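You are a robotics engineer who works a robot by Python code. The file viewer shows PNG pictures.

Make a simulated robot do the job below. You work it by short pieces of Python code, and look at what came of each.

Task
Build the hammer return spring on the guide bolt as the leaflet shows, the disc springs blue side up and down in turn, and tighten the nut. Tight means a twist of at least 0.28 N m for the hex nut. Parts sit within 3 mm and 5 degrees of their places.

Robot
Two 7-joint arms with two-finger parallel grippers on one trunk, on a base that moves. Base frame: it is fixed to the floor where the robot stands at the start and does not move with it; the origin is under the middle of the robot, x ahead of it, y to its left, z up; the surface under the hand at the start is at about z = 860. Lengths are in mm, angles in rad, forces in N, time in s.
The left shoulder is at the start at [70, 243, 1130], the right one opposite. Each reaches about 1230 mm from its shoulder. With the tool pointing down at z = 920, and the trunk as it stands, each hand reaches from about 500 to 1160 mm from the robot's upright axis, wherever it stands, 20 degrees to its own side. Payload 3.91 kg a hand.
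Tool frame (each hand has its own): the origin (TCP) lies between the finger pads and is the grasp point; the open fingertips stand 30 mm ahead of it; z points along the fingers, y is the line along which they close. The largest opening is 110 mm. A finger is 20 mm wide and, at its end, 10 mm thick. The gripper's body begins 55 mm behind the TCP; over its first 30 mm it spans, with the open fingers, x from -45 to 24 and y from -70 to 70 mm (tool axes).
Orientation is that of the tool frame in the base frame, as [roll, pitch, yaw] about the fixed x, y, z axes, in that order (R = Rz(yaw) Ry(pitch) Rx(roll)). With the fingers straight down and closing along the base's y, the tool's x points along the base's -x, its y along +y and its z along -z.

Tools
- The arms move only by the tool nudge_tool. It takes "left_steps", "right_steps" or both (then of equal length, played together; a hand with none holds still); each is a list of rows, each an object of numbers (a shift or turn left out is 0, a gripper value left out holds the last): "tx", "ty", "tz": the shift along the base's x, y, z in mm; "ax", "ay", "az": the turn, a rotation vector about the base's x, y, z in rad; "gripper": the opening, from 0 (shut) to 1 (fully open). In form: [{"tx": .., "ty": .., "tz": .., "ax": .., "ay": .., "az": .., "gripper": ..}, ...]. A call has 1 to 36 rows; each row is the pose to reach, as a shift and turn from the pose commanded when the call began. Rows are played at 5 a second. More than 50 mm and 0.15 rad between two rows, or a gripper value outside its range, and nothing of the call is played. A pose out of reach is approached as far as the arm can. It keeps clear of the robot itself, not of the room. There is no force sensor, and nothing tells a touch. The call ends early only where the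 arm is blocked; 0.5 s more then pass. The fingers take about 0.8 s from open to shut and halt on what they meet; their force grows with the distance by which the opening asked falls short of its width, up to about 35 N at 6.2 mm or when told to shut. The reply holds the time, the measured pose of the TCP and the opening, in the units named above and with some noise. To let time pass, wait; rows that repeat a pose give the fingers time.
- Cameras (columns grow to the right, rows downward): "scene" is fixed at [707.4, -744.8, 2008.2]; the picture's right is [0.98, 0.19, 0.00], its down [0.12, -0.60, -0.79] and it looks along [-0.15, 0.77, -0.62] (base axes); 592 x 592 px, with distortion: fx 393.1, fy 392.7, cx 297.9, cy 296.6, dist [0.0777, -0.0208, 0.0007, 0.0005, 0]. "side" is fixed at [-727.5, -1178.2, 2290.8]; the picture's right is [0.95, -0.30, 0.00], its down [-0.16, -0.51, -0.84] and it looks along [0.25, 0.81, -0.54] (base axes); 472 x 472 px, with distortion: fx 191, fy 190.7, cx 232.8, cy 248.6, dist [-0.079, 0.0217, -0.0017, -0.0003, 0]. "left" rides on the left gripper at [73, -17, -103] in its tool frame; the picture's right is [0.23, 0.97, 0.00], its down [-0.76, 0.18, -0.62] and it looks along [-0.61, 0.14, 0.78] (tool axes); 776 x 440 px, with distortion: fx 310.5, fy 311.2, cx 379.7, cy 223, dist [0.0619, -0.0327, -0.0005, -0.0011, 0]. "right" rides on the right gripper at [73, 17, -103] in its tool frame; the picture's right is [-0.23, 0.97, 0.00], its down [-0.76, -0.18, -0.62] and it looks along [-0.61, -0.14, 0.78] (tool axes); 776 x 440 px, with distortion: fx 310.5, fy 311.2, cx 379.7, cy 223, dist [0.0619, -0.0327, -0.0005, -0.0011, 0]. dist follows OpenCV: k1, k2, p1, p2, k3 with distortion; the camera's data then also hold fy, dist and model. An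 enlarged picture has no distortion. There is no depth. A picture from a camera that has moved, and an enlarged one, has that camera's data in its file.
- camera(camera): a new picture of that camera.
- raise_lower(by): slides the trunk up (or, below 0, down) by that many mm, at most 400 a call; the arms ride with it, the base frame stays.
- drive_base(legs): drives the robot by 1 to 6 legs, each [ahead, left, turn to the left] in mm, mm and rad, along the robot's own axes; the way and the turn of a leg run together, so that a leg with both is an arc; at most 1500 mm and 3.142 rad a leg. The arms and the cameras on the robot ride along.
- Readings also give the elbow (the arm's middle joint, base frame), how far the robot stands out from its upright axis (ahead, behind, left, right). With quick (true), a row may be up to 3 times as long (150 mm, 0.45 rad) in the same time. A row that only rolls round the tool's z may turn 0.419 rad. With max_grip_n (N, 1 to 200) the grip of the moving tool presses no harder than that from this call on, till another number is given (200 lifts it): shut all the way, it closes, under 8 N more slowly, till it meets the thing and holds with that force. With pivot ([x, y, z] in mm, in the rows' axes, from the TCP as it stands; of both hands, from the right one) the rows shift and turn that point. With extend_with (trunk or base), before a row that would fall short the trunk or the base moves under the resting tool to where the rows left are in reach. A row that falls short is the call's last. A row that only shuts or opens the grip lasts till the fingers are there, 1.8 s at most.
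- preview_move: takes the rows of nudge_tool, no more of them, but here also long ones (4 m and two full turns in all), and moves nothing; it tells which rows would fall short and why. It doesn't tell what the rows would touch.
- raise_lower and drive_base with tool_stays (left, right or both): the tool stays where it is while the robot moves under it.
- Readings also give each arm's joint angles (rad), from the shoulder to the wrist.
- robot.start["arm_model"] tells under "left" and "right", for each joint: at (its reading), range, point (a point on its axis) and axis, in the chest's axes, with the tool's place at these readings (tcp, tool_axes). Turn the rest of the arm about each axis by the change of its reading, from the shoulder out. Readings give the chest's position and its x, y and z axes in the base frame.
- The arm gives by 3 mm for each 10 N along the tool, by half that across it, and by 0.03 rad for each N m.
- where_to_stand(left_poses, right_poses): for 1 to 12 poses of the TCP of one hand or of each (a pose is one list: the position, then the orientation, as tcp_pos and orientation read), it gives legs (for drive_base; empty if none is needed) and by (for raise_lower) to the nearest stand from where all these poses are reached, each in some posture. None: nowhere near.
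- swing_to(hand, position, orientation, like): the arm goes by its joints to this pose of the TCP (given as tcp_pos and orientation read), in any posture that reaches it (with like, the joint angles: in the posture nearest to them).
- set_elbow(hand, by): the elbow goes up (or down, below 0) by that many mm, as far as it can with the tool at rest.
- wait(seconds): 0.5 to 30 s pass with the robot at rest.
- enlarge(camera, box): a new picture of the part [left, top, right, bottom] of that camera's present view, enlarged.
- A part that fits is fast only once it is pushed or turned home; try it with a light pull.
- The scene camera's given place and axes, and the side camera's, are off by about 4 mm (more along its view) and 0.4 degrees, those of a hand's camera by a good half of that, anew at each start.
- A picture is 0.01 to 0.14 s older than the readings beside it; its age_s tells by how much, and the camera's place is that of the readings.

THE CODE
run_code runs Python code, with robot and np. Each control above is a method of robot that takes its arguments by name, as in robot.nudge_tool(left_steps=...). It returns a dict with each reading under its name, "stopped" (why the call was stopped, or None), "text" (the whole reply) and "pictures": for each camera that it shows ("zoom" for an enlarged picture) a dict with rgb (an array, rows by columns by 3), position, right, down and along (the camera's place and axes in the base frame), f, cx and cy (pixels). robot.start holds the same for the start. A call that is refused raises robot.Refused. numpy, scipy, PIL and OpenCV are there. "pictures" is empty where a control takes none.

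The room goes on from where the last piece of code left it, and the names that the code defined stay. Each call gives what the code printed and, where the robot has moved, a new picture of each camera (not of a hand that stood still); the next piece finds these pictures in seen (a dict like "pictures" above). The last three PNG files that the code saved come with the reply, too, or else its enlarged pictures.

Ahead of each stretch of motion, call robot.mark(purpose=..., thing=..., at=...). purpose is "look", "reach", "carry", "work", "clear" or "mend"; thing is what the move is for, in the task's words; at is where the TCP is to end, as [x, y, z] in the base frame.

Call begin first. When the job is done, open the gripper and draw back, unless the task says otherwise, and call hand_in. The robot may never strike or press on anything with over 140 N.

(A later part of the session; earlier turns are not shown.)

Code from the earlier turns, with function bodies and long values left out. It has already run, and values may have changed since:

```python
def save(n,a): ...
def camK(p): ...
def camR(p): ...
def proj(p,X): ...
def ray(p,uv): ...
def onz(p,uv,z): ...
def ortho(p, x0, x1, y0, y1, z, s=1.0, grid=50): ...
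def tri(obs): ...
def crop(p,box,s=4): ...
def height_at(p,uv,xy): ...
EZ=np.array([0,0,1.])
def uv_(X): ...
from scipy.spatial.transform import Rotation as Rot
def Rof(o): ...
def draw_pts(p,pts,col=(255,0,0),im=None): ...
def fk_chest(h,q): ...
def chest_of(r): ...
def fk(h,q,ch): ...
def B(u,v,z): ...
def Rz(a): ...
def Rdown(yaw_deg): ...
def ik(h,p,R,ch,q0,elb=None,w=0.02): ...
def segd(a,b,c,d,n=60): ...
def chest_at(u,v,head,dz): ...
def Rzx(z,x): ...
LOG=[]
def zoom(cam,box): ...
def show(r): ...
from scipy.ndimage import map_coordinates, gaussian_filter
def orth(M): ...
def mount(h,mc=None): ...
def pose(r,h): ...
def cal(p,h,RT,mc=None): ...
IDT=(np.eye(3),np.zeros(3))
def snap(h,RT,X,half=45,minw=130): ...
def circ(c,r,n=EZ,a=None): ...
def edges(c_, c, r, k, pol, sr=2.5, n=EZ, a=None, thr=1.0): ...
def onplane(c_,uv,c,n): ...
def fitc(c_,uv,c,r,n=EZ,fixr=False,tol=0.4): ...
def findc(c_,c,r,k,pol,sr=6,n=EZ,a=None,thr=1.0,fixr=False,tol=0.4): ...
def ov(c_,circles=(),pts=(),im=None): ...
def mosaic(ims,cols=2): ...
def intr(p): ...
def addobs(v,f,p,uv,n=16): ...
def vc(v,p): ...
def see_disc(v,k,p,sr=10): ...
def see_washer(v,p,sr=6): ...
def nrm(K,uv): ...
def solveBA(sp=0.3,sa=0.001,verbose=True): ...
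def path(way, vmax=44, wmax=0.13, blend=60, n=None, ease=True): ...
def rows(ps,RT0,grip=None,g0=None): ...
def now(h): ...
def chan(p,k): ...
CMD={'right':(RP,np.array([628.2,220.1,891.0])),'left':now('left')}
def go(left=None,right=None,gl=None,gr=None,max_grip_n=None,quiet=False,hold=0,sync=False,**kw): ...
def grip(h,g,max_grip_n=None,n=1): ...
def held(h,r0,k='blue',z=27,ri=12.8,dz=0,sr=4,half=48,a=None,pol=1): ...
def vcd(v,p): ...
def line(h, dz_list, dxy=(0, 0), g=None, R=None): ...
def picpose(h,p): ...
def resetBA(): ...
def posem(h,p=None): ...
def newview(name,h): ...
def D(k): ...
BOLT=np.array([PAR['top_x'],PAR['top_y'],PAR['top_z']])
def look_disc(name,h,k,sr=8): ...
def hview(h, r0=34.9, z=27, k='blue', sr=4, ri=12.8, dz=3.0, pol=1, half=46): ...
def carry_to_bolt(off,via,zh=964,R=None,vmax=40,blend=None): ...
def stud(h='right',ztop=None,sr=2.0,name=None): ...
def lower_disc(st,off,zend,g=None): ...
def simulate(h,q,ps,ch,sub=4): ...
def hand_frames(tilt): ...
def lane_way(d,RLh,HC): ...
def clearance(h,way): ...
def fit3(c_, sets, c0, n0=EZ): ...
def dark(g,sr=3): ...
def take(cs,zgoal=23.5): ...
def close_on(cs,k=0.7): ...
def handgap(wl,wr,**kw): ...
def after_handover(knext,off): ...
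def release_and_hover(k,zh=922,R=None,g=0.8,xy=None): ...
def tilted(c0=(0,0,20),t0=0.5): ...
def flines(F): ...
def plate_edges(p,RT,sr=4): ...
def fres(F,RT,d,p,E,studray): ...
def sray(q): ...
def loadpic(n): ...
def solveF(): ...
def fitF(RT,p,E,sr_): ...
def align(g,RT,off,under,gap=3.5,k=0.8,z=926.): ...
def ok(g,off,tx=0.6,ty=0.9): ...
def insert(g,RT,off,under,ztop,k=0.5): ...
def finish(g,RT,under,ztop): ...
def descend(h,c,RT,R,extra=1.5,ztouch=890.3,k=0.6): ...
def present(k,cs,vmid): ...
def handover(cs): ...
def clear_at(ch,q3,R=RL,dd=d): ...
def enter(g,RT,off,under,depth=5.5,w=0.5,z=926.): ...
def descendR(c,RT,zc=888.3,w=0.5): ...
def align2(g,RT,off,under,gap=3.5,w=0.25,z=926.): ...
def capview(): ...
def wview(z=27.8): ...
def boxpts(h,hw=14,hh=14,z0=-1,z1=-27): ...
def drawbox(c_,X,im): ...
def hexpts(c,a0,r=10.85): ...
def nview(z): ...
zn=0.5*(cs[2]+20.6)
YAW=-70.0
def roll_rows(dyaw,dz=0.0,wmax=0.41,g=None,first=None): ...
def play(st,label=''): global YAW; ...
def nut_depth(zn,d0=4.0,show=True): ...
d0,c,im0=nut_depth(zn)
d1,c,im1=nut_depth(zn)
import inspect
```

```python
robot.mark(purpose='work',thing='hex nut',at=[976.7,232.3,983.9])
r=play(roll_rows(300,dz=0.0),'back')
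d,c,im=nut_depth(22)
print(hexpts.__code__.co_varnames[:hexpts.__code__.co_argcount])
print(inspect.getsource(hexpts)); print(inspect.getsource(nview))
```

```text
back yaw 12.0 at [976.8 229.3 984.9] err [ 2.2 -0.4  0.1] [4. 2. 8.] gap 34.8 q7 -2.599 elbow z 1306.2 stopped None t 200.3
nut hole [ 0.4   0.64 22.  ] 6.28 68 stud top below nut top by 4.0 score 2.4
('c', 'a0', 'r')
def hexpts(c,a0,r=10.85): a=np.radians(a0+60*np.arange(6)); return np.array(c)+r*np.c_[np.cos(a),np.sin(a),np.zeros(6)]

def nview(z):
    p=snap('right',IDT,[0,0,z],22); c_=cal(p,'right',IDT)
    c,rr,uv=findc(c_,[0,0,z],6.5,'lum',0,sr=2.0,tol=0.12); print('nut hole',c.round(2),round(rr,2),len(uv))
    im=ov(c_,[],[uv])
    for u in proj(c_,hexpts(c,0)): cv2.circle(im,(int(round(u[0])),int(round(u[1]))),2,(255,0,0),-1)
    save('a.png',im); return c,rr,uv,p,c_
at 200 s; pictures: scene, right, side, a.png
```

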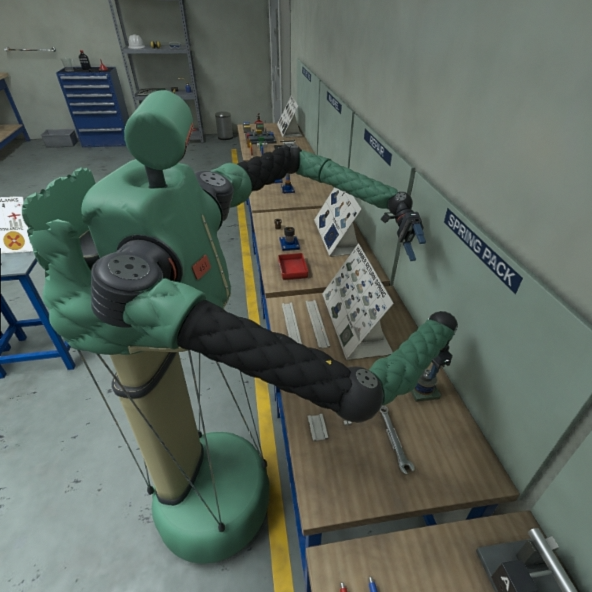

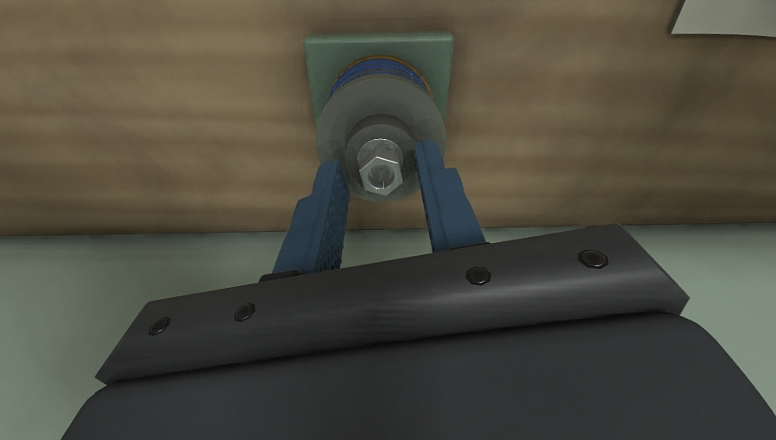

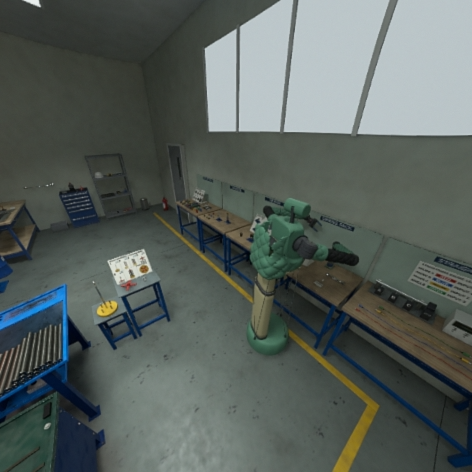

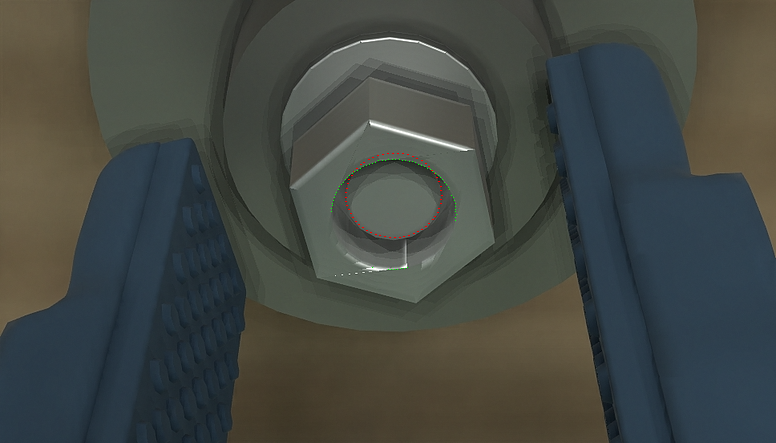

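```python
robot.mark(purpose='work',thing='hex nut',at=[976.7,232.3,982.5])
st=[dict(gripper=0.0)]+roll_rows(-300,dz=-1.5,g=0.0)
r=play(st,'stroke 2')
d,c,im=nut_depth(22)
save('b.png',zoom('left',[490,45,590,105])['rgb']) if False else None
```

```text
stroke 2 yaw -288.0 at [976.7 229.8 982.7] err [ 2.1  0.1 -0.6] [ 0. -1. -5.] gap 18.3 q7 2.431 elbow z 1153.0 stopped None t 203.9
nut hole [-0.13  0.08 22.  ] 6.3 58 stud top below nut top by 2.0 score 2.25
at 204 s; pictures: scene, right, side, a.png
```

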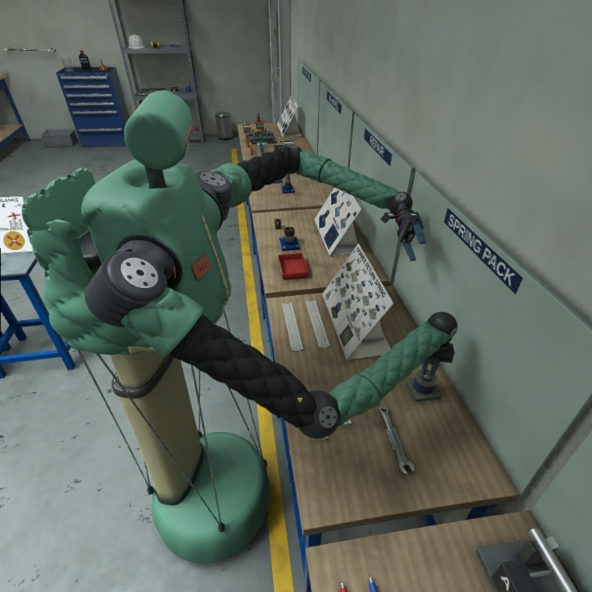

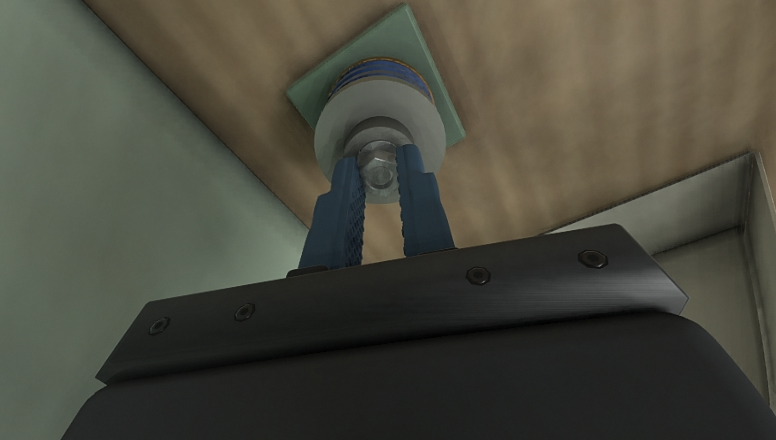

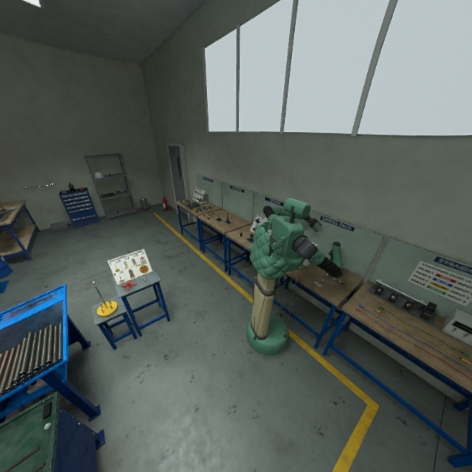

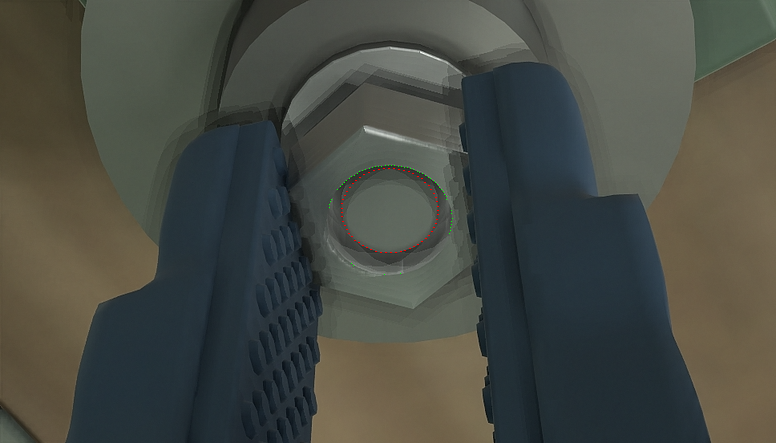

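```python
def cycle(back,fwd,dz_back,dz_fwd):
    a=roll_rows(back,dz=dz_back,g=0.32); l=a[-1]
    b=roll_rows(fwd,dz=dz_fwd,g=0.0)
    for x in b: x['az']+=l['az']; x['tz']+=l['tz']
    return [dict(gripper=0.32)]+a+[dict(l,gripper=0.0)]+b
st=cycle(300,-300,-0.3,-2.05); print(len(st))
robot.mark(purpose='work',thing='hex nut',at=[976.7,232.3,980.2])
r=play(st,'stroke 3')
d,c,im=nut_depth(22)
```

```text
30
stroke 3 yaw -288.0 at [977.5 231.4 981.4] err [2.9 1.7 0.4] [-6.  3. -3.] gap 18.3 q7 2.436 elbow z 1154.7 stopped None t 211.4
nut hole [ 0.08  0.17 22.  ] 6.18 58 stud top below nut top by 0.25 score 2.5
at 211 s; pictures: scene, side, a.png
```

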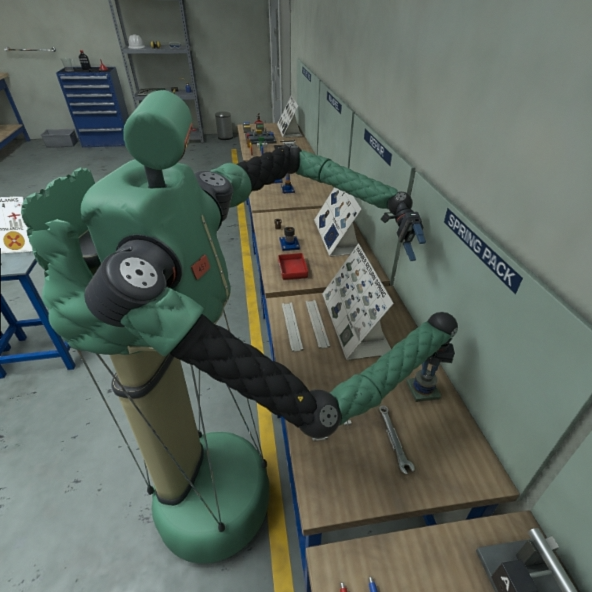

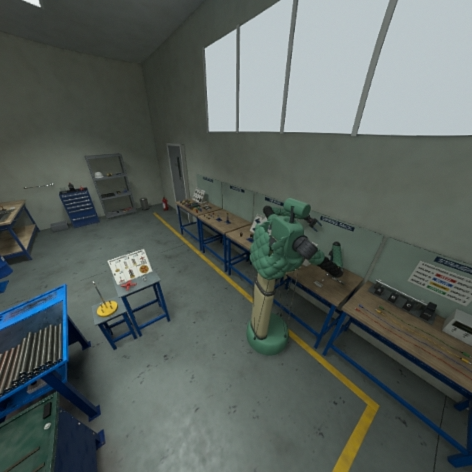

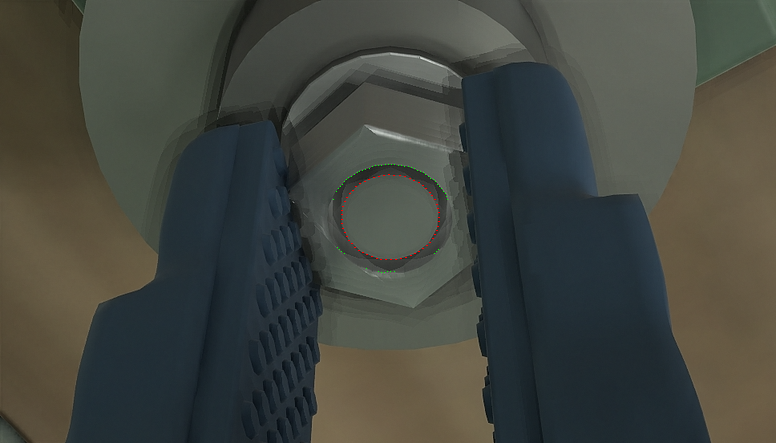

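```python
st=cycle(300,-200,0.0,-1.35); print(len(st))
robot.mark(purpose='work',thing='hex nut',at=[976.7,232.3,978.9])
r=play(st,'stroke 4')
d,c,im=nut_depth(22)
z=zoom('left',[490,45,590,105])
```

```text
26
stroke 4 yaw -188.0 at [976.7 231.3 979.7] err [2.1 1.6 0.1] [-4. -2. -5.] gap 18.3 q7 0.812 elbow z 1212.0 stopped None t 218.1
nut hole [-0.33 -0.07 22.  ] 4.95 115 stud top below nut top by -0.3 score 2.5
at 218 s; pictures: scene, right, side, a.png
```

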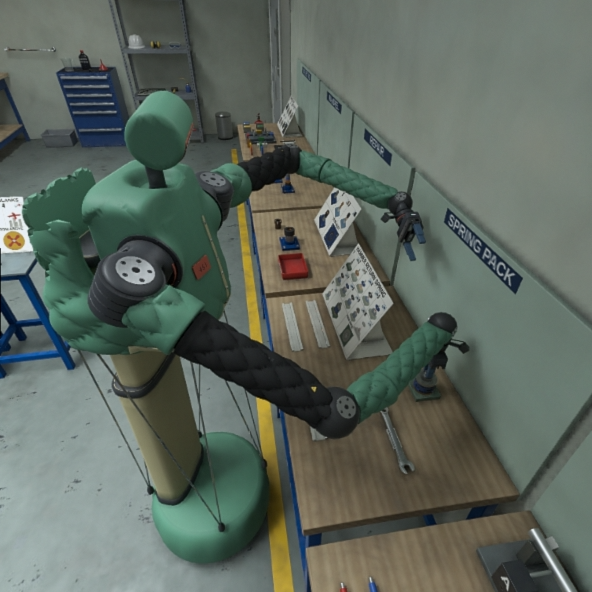

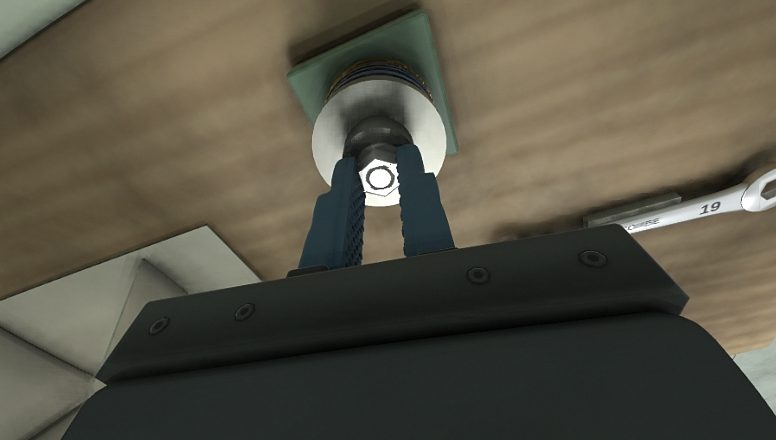

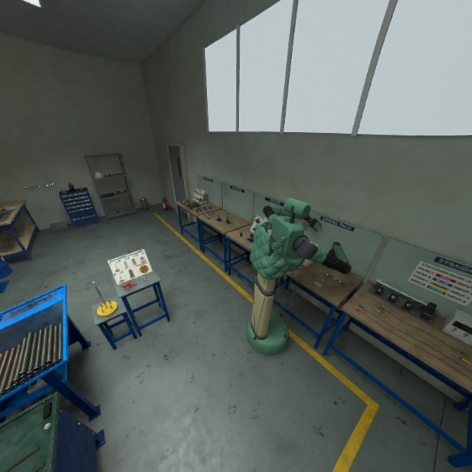

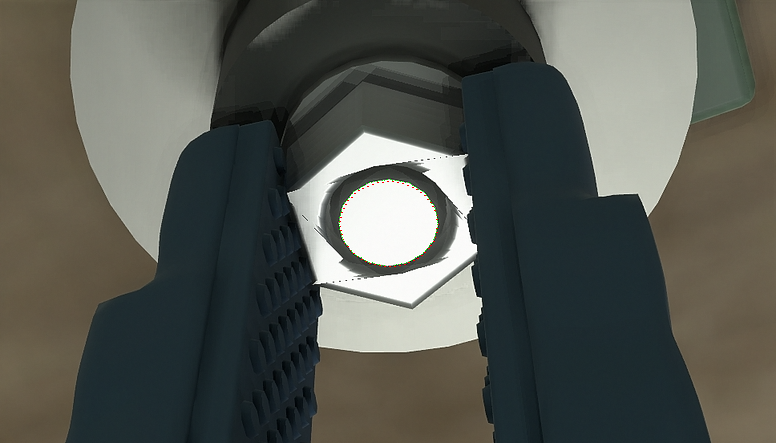

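```python
z=zoom('left',[490,45,590,105])
pz=snap('right',IDT,[0,0,26],26); save('b.png',pz['rgb'] if isinstance(pz,dict) else pz)
save('c.png',z['rgb'])
```

```text
at 218 s; pictures: b.png, c.png
```

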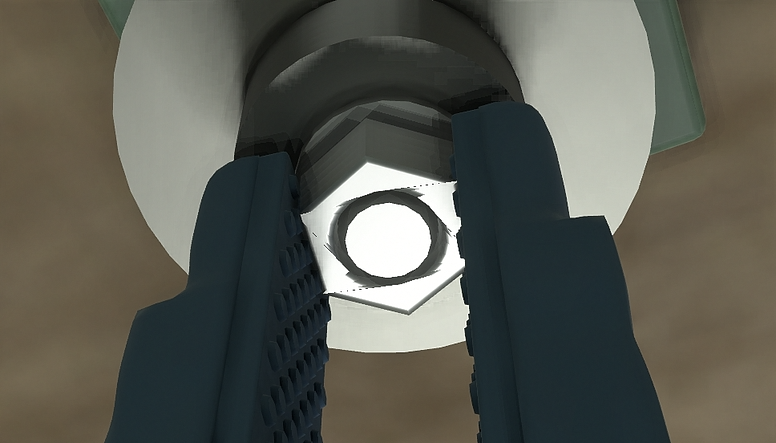

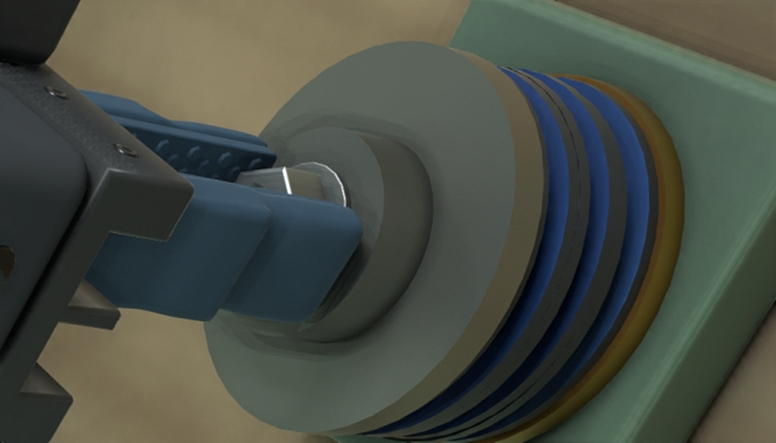

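```python
def nutcorner(label=''):
    p=snap('right',IDT,[0,0,22],22); save('a.png',p['rgb']); return p
robot.mark(purpose='work',thing='hex nut',at=[976.7,232.3,978.3])
r=play(roll_rows(-100,dz=-0.55,wmax=0.25,g=0.0),'stroke 4b')
p=nutcorner()
```

```text
stroke 4b yaw -288.0 at [976.6 231.  979.3] err [2.  1.3 0.2] [-2.  4. -3.] gap 18.3 q7 2.445 elbow z 1155.5 stopped None t 220.0
at 220 s; pictures: scene, right, side, a.png
```

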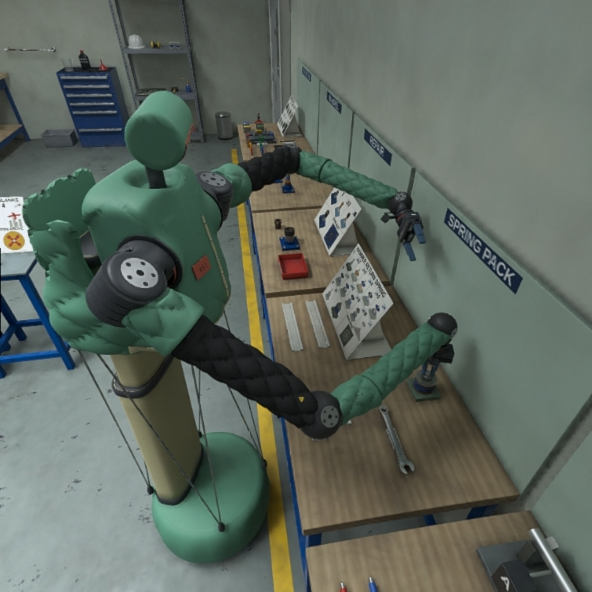

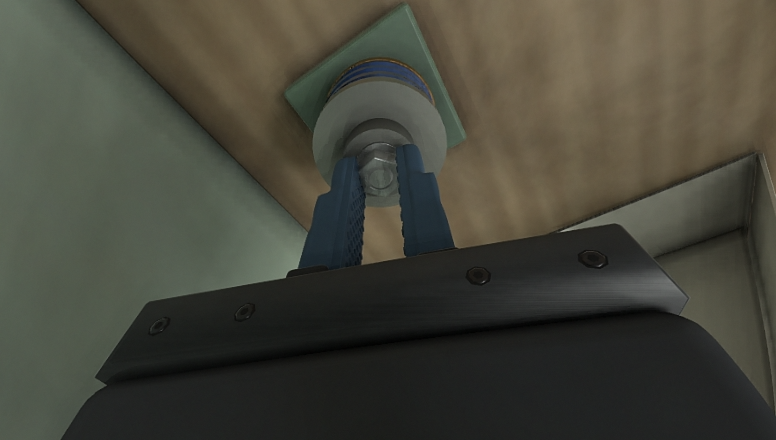

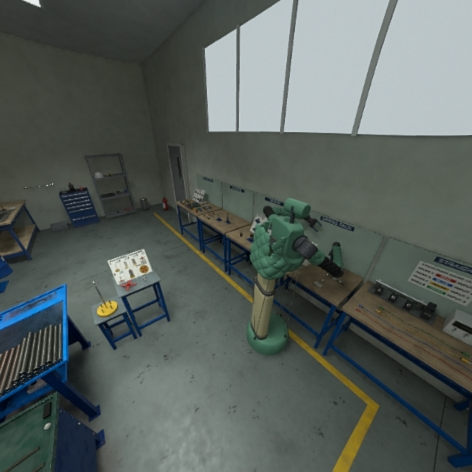

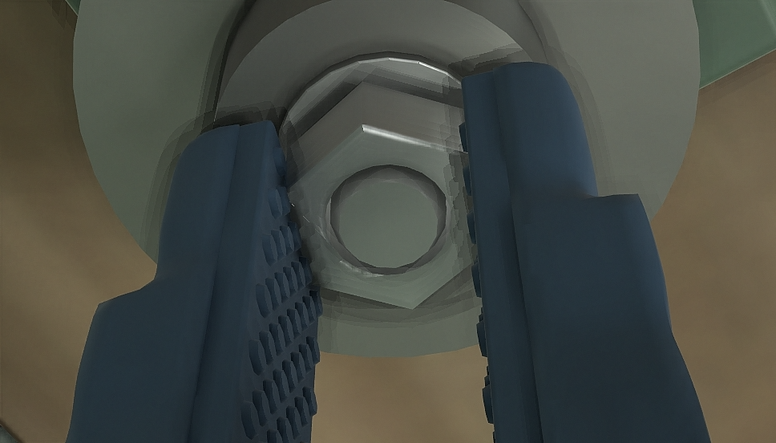

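```python
c_=cal(p,'right',IDT)
def axis_z(c_,px,r,cxy):
    # z (tool) at which the ray through px meets the cylinder of radius r about the axis (near side)
    out=[]
    for u in px:
        zs=np.arange(15,50,0.02)
        P0=onplane(c_,np.array([u],float),[0,0,15],EZ)[0]; P1=onplane(c_,np.array([u],float),[0,0,50],EZ)[0]
        P=P0+(P1-P0)*((zs-15)/35)[:,None]
        d=np.linalg.norm(P[:,:2]-cxy,axis=1)-r
        k=np.where(np.diff(np.sign(d))!=0)[0]
        out.append(zs[k].round(2).tolist())
    return out
for z0 in [20,21,22,23]:
    P=onplane(c_,np.array([[363,125],[413,308]],float),[0,0,z0],EZ); print(z0,P.round(2),P.mean(0).round(2),np.linalg.norm(P[0]-P[1])/2)
im=p['rgb']; import PIL.Image as I
save('a.png',np.array(I.fromarray(im[20:330,240:520]).resize((840,930),I.LANCZOS)))
```

```text
20 [[11.73  0.34 20.  ]
 [-9.62  0.4  20.  ]] [ 1.06  0.37 20.  ] 10.675593729192105
21 [[ 11.24   0.21  21.  ]
 [-10.28   0.28  21.  ]] [ 0.48  0.24 21.  ] 10.76051167200252
22 [[ 10.76   0.08  22.  ]
 [-10.93   0.15  22.  ]] [-0.09  0.11 22.  ] 10.845429614812925
23 [[ 1.027e+01 -5.000e-02  2.300e+01]
 [-1.159e+01  2.000e-02  2.300e+01]] [-6.6e-01 -2.0e-02  2.3e+01] 10.930347557623318
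at 220 s; pictures: a.png
```

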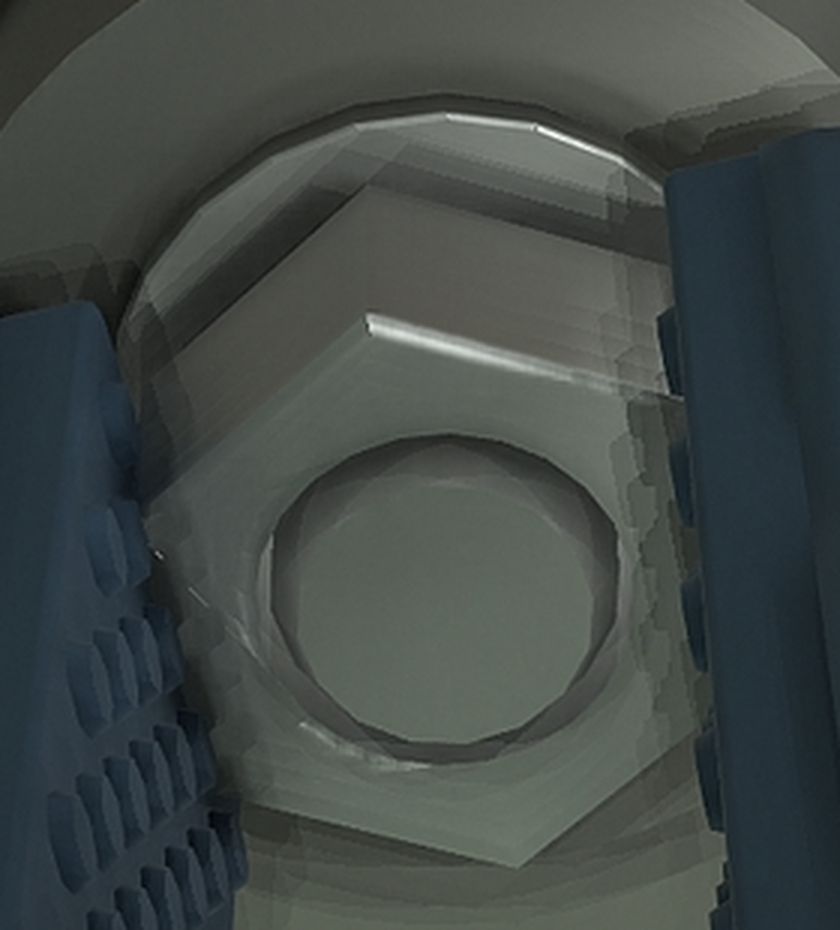

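```python
cxy=np.array([-0.09,0.11])
print('nut bottom corner',axis_z(c_,[[240+370/3,20+185/3]],10.85,cxy))
print('nut top corner',axis_z(c_,[[240+368/3,20+318/3]],10.85,cxy))
for rw in (11.5,12,12.5):
    print('washer rim',rw,axis_z(c_,[[240+447/3,20+114/3],[240+357/3,20+123/3],[240+538/3,20+125/3],[240+200/3,20+212/3],[240+623/3,20+158/3],[240+143/3,20+285/3]],rw,cxy))
print('stud',axis_z(c_,[[240+450/3,20+484/3],[240+450/3,20+744/3]],4.95,cxy))
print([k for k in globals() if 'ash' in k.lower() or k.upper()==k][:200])
```

```text
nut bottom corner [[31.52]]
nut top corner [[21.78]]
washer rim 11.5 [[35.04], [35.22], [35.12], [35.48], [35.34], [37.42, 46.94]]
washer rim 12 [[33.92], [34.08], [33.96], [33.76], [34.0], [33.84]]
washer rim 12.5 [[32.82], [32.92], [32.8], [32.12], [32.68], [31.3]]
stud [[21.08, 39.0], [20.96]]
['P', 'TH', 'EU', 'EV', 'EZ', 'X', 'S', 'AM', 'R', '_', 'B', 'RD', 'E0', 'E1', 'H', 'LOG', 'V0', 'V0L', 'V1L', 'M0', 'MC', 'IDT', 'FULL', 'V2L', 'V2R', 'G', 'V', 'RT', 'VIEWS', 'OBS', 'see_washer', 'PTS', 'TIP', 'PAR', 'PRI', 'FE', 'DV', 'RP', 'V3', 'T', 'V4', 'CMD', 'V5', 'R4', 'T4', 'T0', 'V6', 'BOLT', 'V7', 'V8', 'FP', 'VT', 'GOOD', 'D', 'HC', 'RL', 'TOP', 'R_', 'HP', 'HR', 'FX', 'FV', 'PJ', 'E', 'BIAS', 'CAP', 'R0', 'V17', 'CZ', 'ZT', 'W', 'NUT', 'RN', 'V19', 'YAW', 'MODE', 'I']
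at 220 s; pictures: none, as the robot has not moved
```

```python
st=cycle(300,-300,0.0,-1.5); print(len(st))
robot.mark(purpose='work',thing='hex nut',at=[976.7,232.3,977.5])
r=play(st,'stroke 5')
p=nutcorner(); c_=cal(p,'right',IDT); im=p['rgb']
save('a.png',np.array(I.fromarray(im[20:330,240:520]).resize((840,930),I.LANCZOS)))
```

```text
30
stroke 5 yaw -288.0 at [976.8 229.9 979. ] err [2.2 0.2 1.4] [ 3. -2. -2.] gap 18.3 q7 2.447 elbow z 1155.1 stopped None t 227.4
at 227 s; pictures: scene, side, a.png
```

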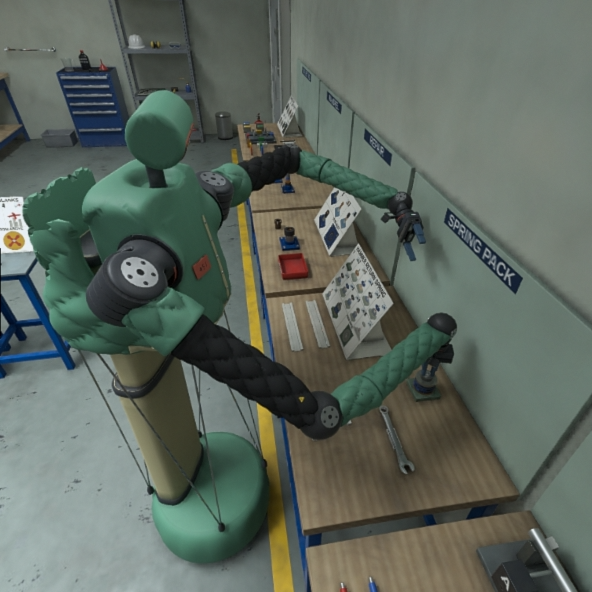

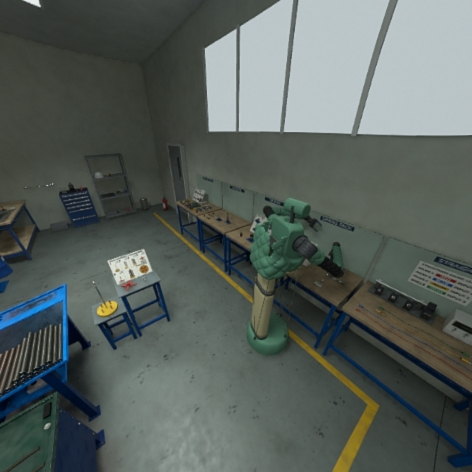

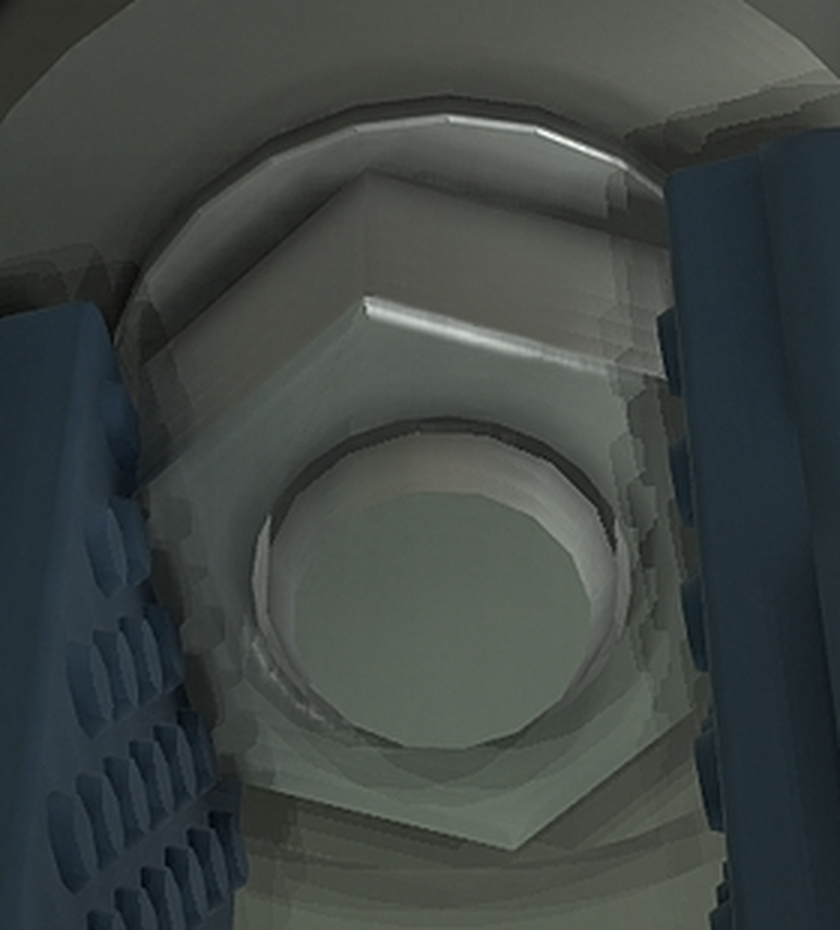

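```python
def P_(x,y): return [240+x/3,20+y/3]
for z0 in [22,23,24]:
    P=onplane(c_,np.array([P_(365,300),P_(513,850)],float),[0,0,z0],EZ); print(z0,P.mean(0).round(2),np.linalg.norm(P[0]-P[1])/2)
cxy=np.array([-0.1,0.0])
print('nut bottom corner',axis_z(c_,[P_(368,170)],10.85,cxy))
print('nut top corner',axis_z(c_,[P_(365,300)],10.85,cxy))
print('washer rim',axis_z(c_,[P_(447,117),P_(357,126),P_(538,127),P_(197,215),P_(623,160)],12,cxy))
print('stud',axis_z(c_,[P_(450,492),P_(450,748)],4.95,cxy))
for y in (9.5,10,10.5):
    print(y,'right tip',onplane(c_,np.array([P_(668,177)],float),[0,y,0],np.array([0,1.,0])).round(2),'left tip',onplane(c_,np.array([P_(95,303)],float),[0,-y,0],np.array([0,1.,0])).round(2))
for x in (7,8,9,10):
    print(x,'right tip',onplane(c_,np.array([P_(668,177)],float),[x,0,0],np.array([1.,0,0])).round(2),'left tip',onplane(c_,np.array([P_(95,303)],float),[x,0,0],np.array([1.,0,0])).round(2))
z=zoom('left',[490,45,590,105]); save('b.png',z['rgb'])
z=zoom('scene',[405,350,455,400]); save('c.png',z['rgb'])
```

```text
22 [ 0.49  0.08 22.  ] 10.804516935399258
23 [-0.08 -0.05 23.  ] 10.88911453861095
24 [-0.65 -0.18 24.  ] 10.97371214182263
nut bottom corner [[32.76]]
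nut top corner [[23.12]]
washer rim [[33.76], [33.86], [33.94], [33.58], [34.04]]
stud [[20.62, 38.44], [20.76]]
9.5 right tip [[ 5.31  9.5  38.81]] left tip [[10.4  -9.5  27.94]]
10 right tip [[10.04 10.   28.73]] left tip [[  9.2  -10.    30.49]]
10.5 right tip [[14.76 10.5  18.66]] left tip [[  8.01 -10.5   33.05]]
7 right tip [[ 7.    9.68 35.21]] left tip [[  7.   -10.92  35.19]]
8 right tip [[ 8.    9.78 33.08]] left tip [[  8.   -10.5   33.06]]
9 right tip [[ 9.    9.89 30.95]] left tip [[  9.   -10.09  30.93]]
10 right tip [[10.   10.   28.81]] left tip [[10.   -9.67 28.8 ]]
at 227 s; pictures: b.png, c.png
```

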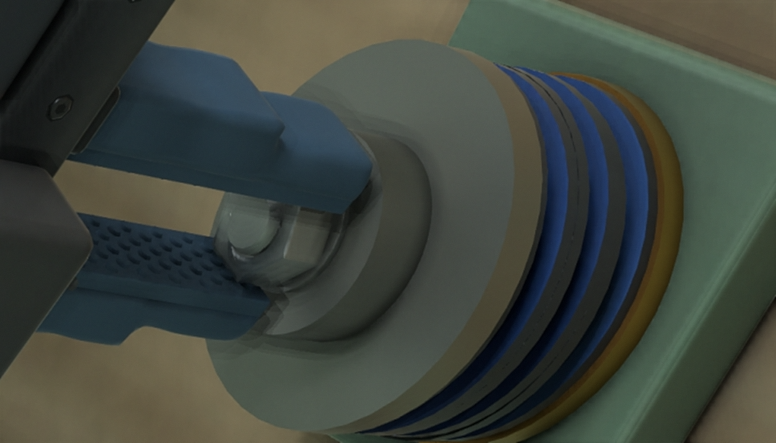

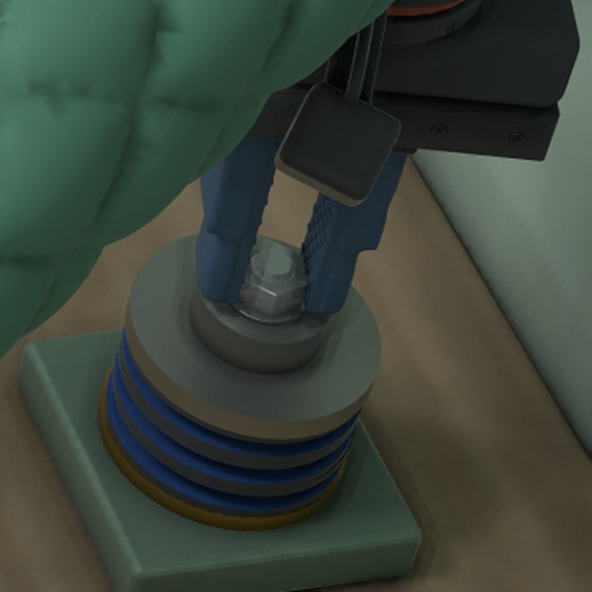

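```python
a=roll_rows(300,dz=0.0,g=0.32); l=a[-1]
b=roll_rows(-130,dz=-0.5,wmax=0.33,g=0.0)
for x in b: x['az']+=l['az']; x['tz']+=l['tz']
st=[dict(gripper=0.32)]+a+[dict(l,gripper=0.0)]+b; print(len(st))
robot.mark(purpose='work',thing='hex nut',at=[976.7,232.3,977.3])
r=play(st,'stroke 6')
def look():
    global p,c_,im
    p=nutcorner(); c_=cal(p,'right',IDT); im=p['rgb']
    save('a.png',np.array(I.fromarray(im[20:330,240:520]).resize((840,930),I.LANCZOS)))
look()
```

```text
24
stroke 6 yaw -118.0 at [976.2 231.4 975.4] err [ 1.6  1.7 -1.7] [-2. -0. -0.] gap 18.3 q7 -0.367 elbow z 1257.2 stopped None t 233.8
at 234 s; pictures: scene, right, side, a.png
```

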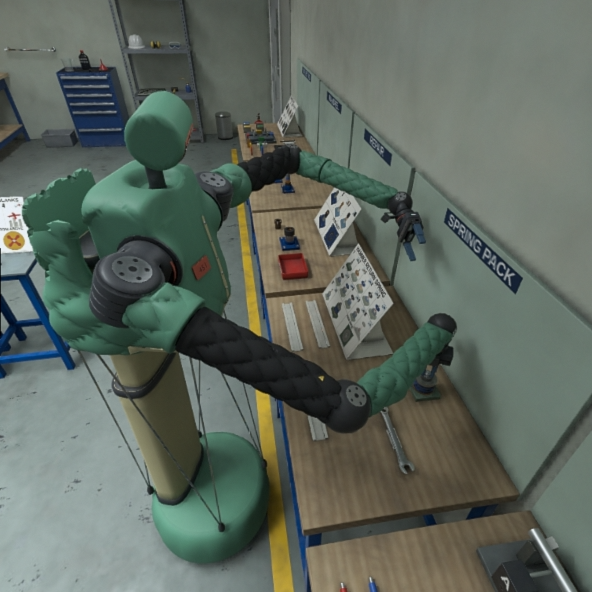

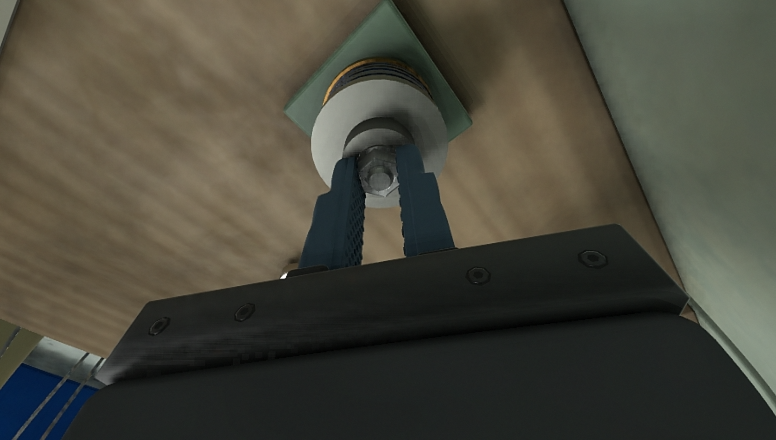

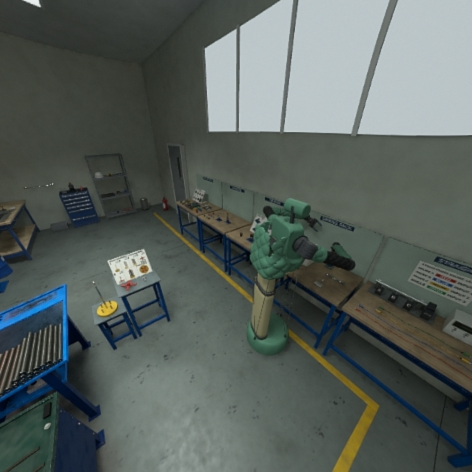

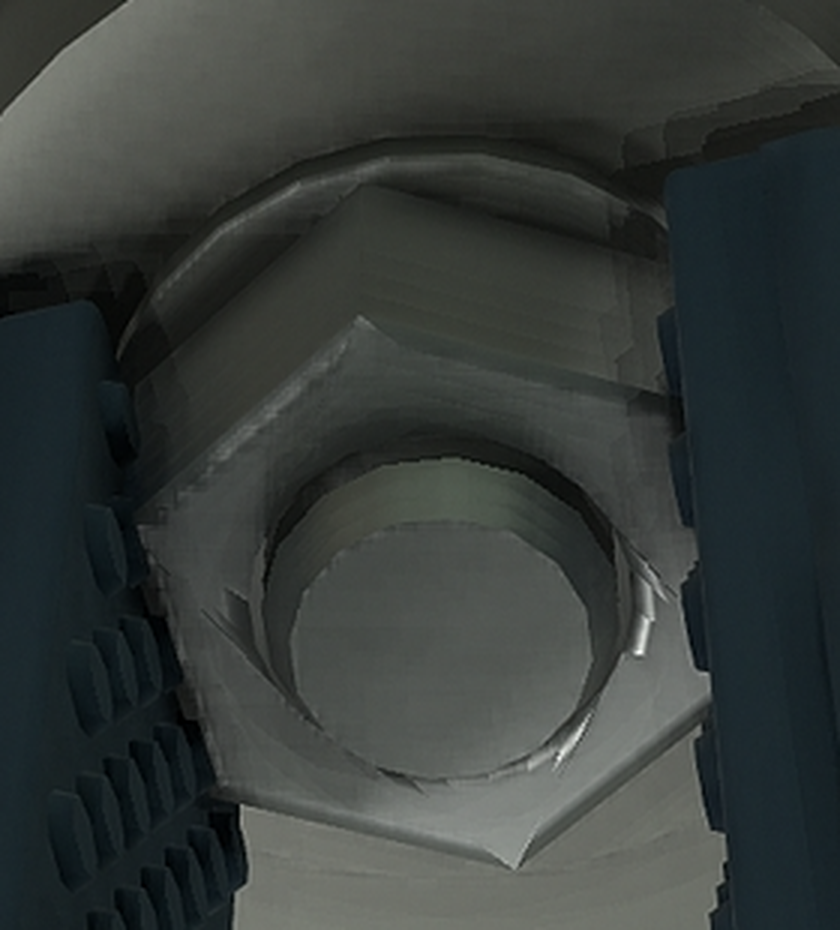

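```python
robot.mark(purpose='work',thing='hex nut',at=[976.7,232.3,977.2])
r=play(roll_rows(-50,dz=0.0,wmax=0.2,g=0.0),'stroke 6b')
look()
```

```text
stroke 6b yaw -168.0 at [976.  231.6 975.2] err [ 1.4  1.9 -1.9] [-5.  0.  6.] gap 18.4 q7 0.475 elbow z 1228.7 stopped None t 235.3
at 235 s; pictures: scene, right, side, a.png
```

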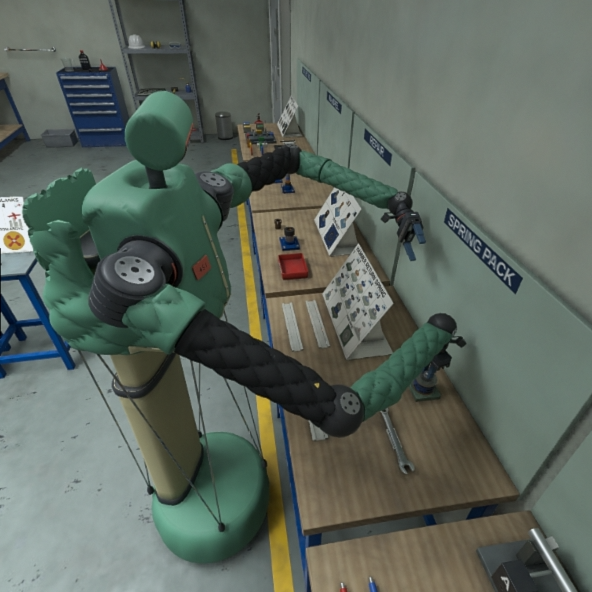

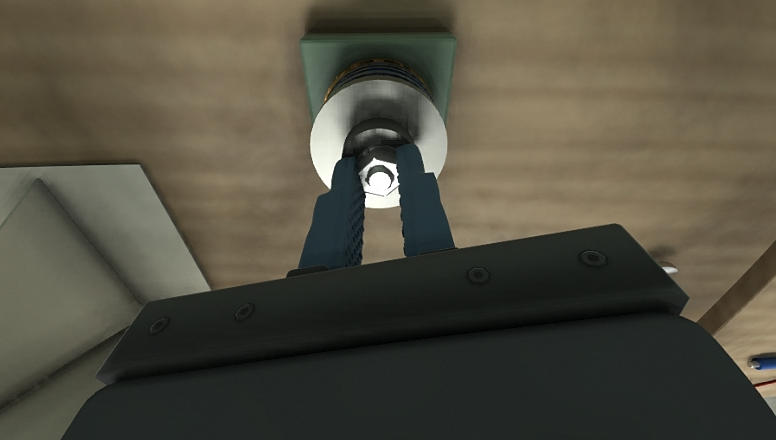

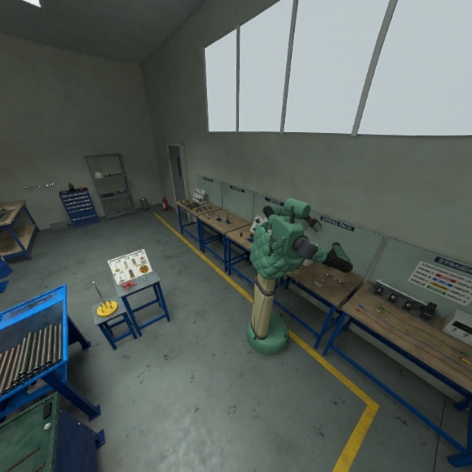

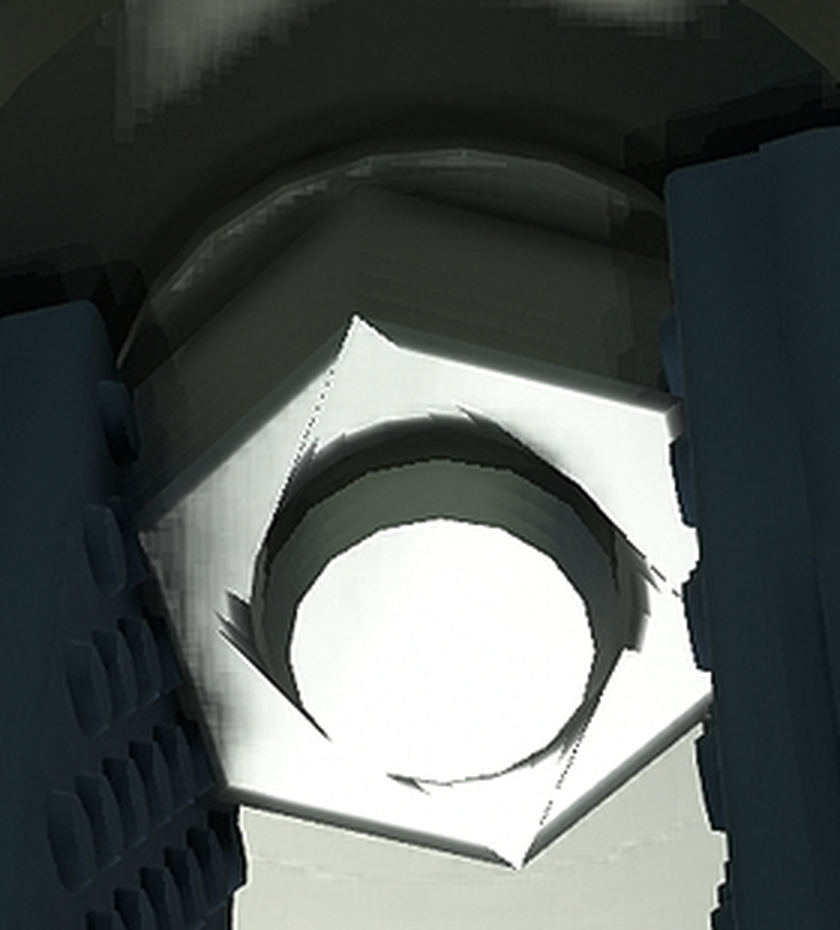

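```python
r=play(roll_rows(-25,dz=0.0,wmax=0.13,g=0.0),'tighten 1')
look()
```

```text
tighten 1 yaw -193.0 at [976.  231.  974.4] err [ 1.4  1.3 -2.7] [-6.  5. 14.] gap 18.4 q7 0.883 elbow z 1217.2 stopped None t 236.5
at 237 s; pictures: scene, right, side, a.png
```

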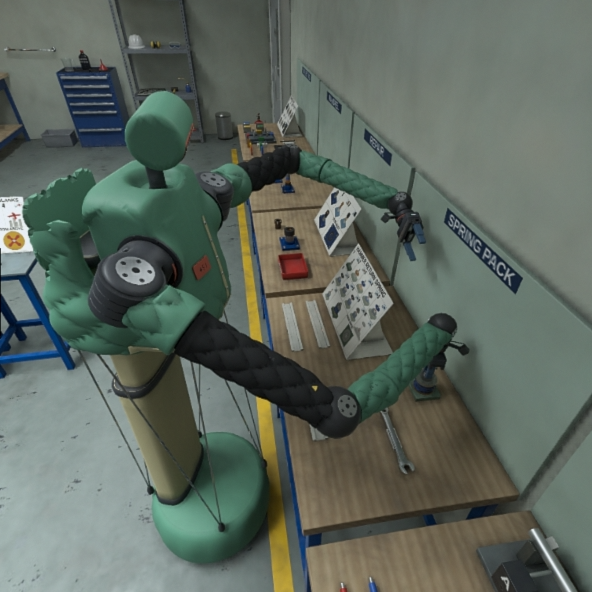

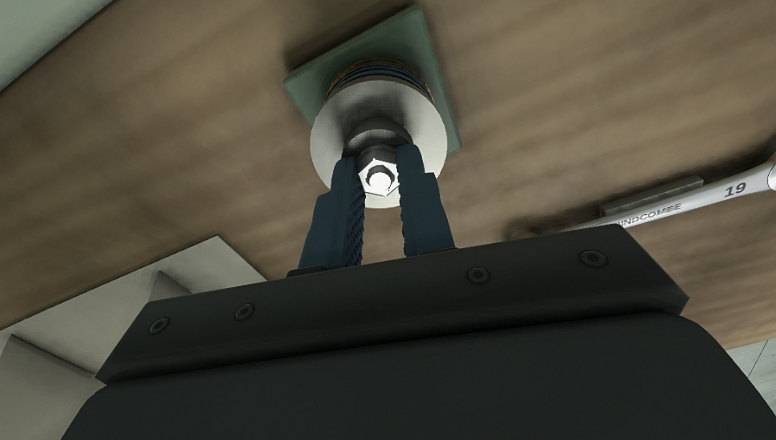

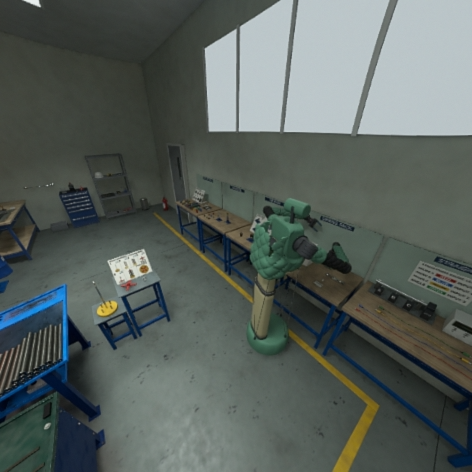

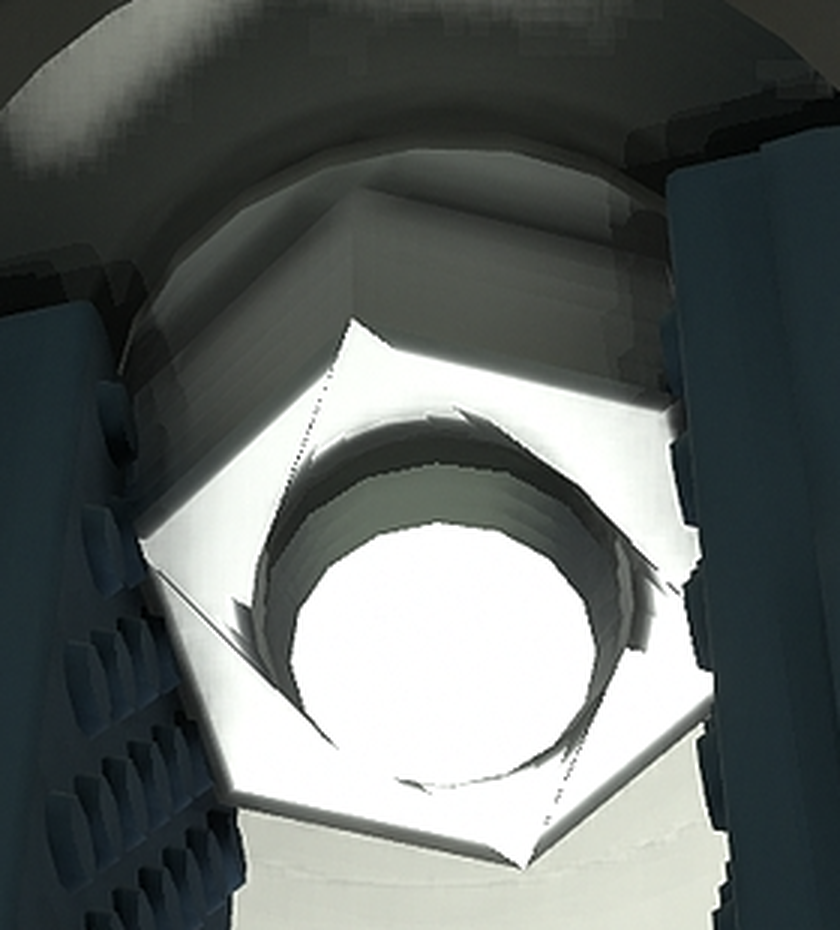

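```python
def twist(n=12):
    E=[];G=[];Q=[]
    for i in range(n):
        r=robot.camera(camera='right'); R,T=pose(r,'right')
        E.append(np.r_[T-CMD['right'][1],1000*Rot.from_matrix(R@CMD['right'][0].T).as_rotvec()]); G.append(r['right_finger_gap']); Q.append(r['right_joint angles'][6])
    E=np.array(E); print(E.mean(0).round(1),E.std(0).round(1),np.mean(G).round(2),np.mean(Q).round(4),r['time'])
try: twist()
except Exception as e: print(e, robot.camera(camera='right').keys())
```

```text
'right_orientation' dict_keys(['stopped', 'text', 'taken', 'pictures'])
at 237 s; pictures: none, as the robot has not moved
```

```python
r=play(roll_rows(-30,dz=-0.6,wmax=0.13,g=0.0),'tighten 2')
look()
```

```text
tighten 2 yaw -223.0 at [975.7 230.9 974.3] err [ 1.1  1.2 -2.2] [-4.  3. 10.] gap 18.4 q7 1.381 elbow z 1199.8 stopped None t 238.2
at 238 s; pictures: scene, right, side, a.png
```

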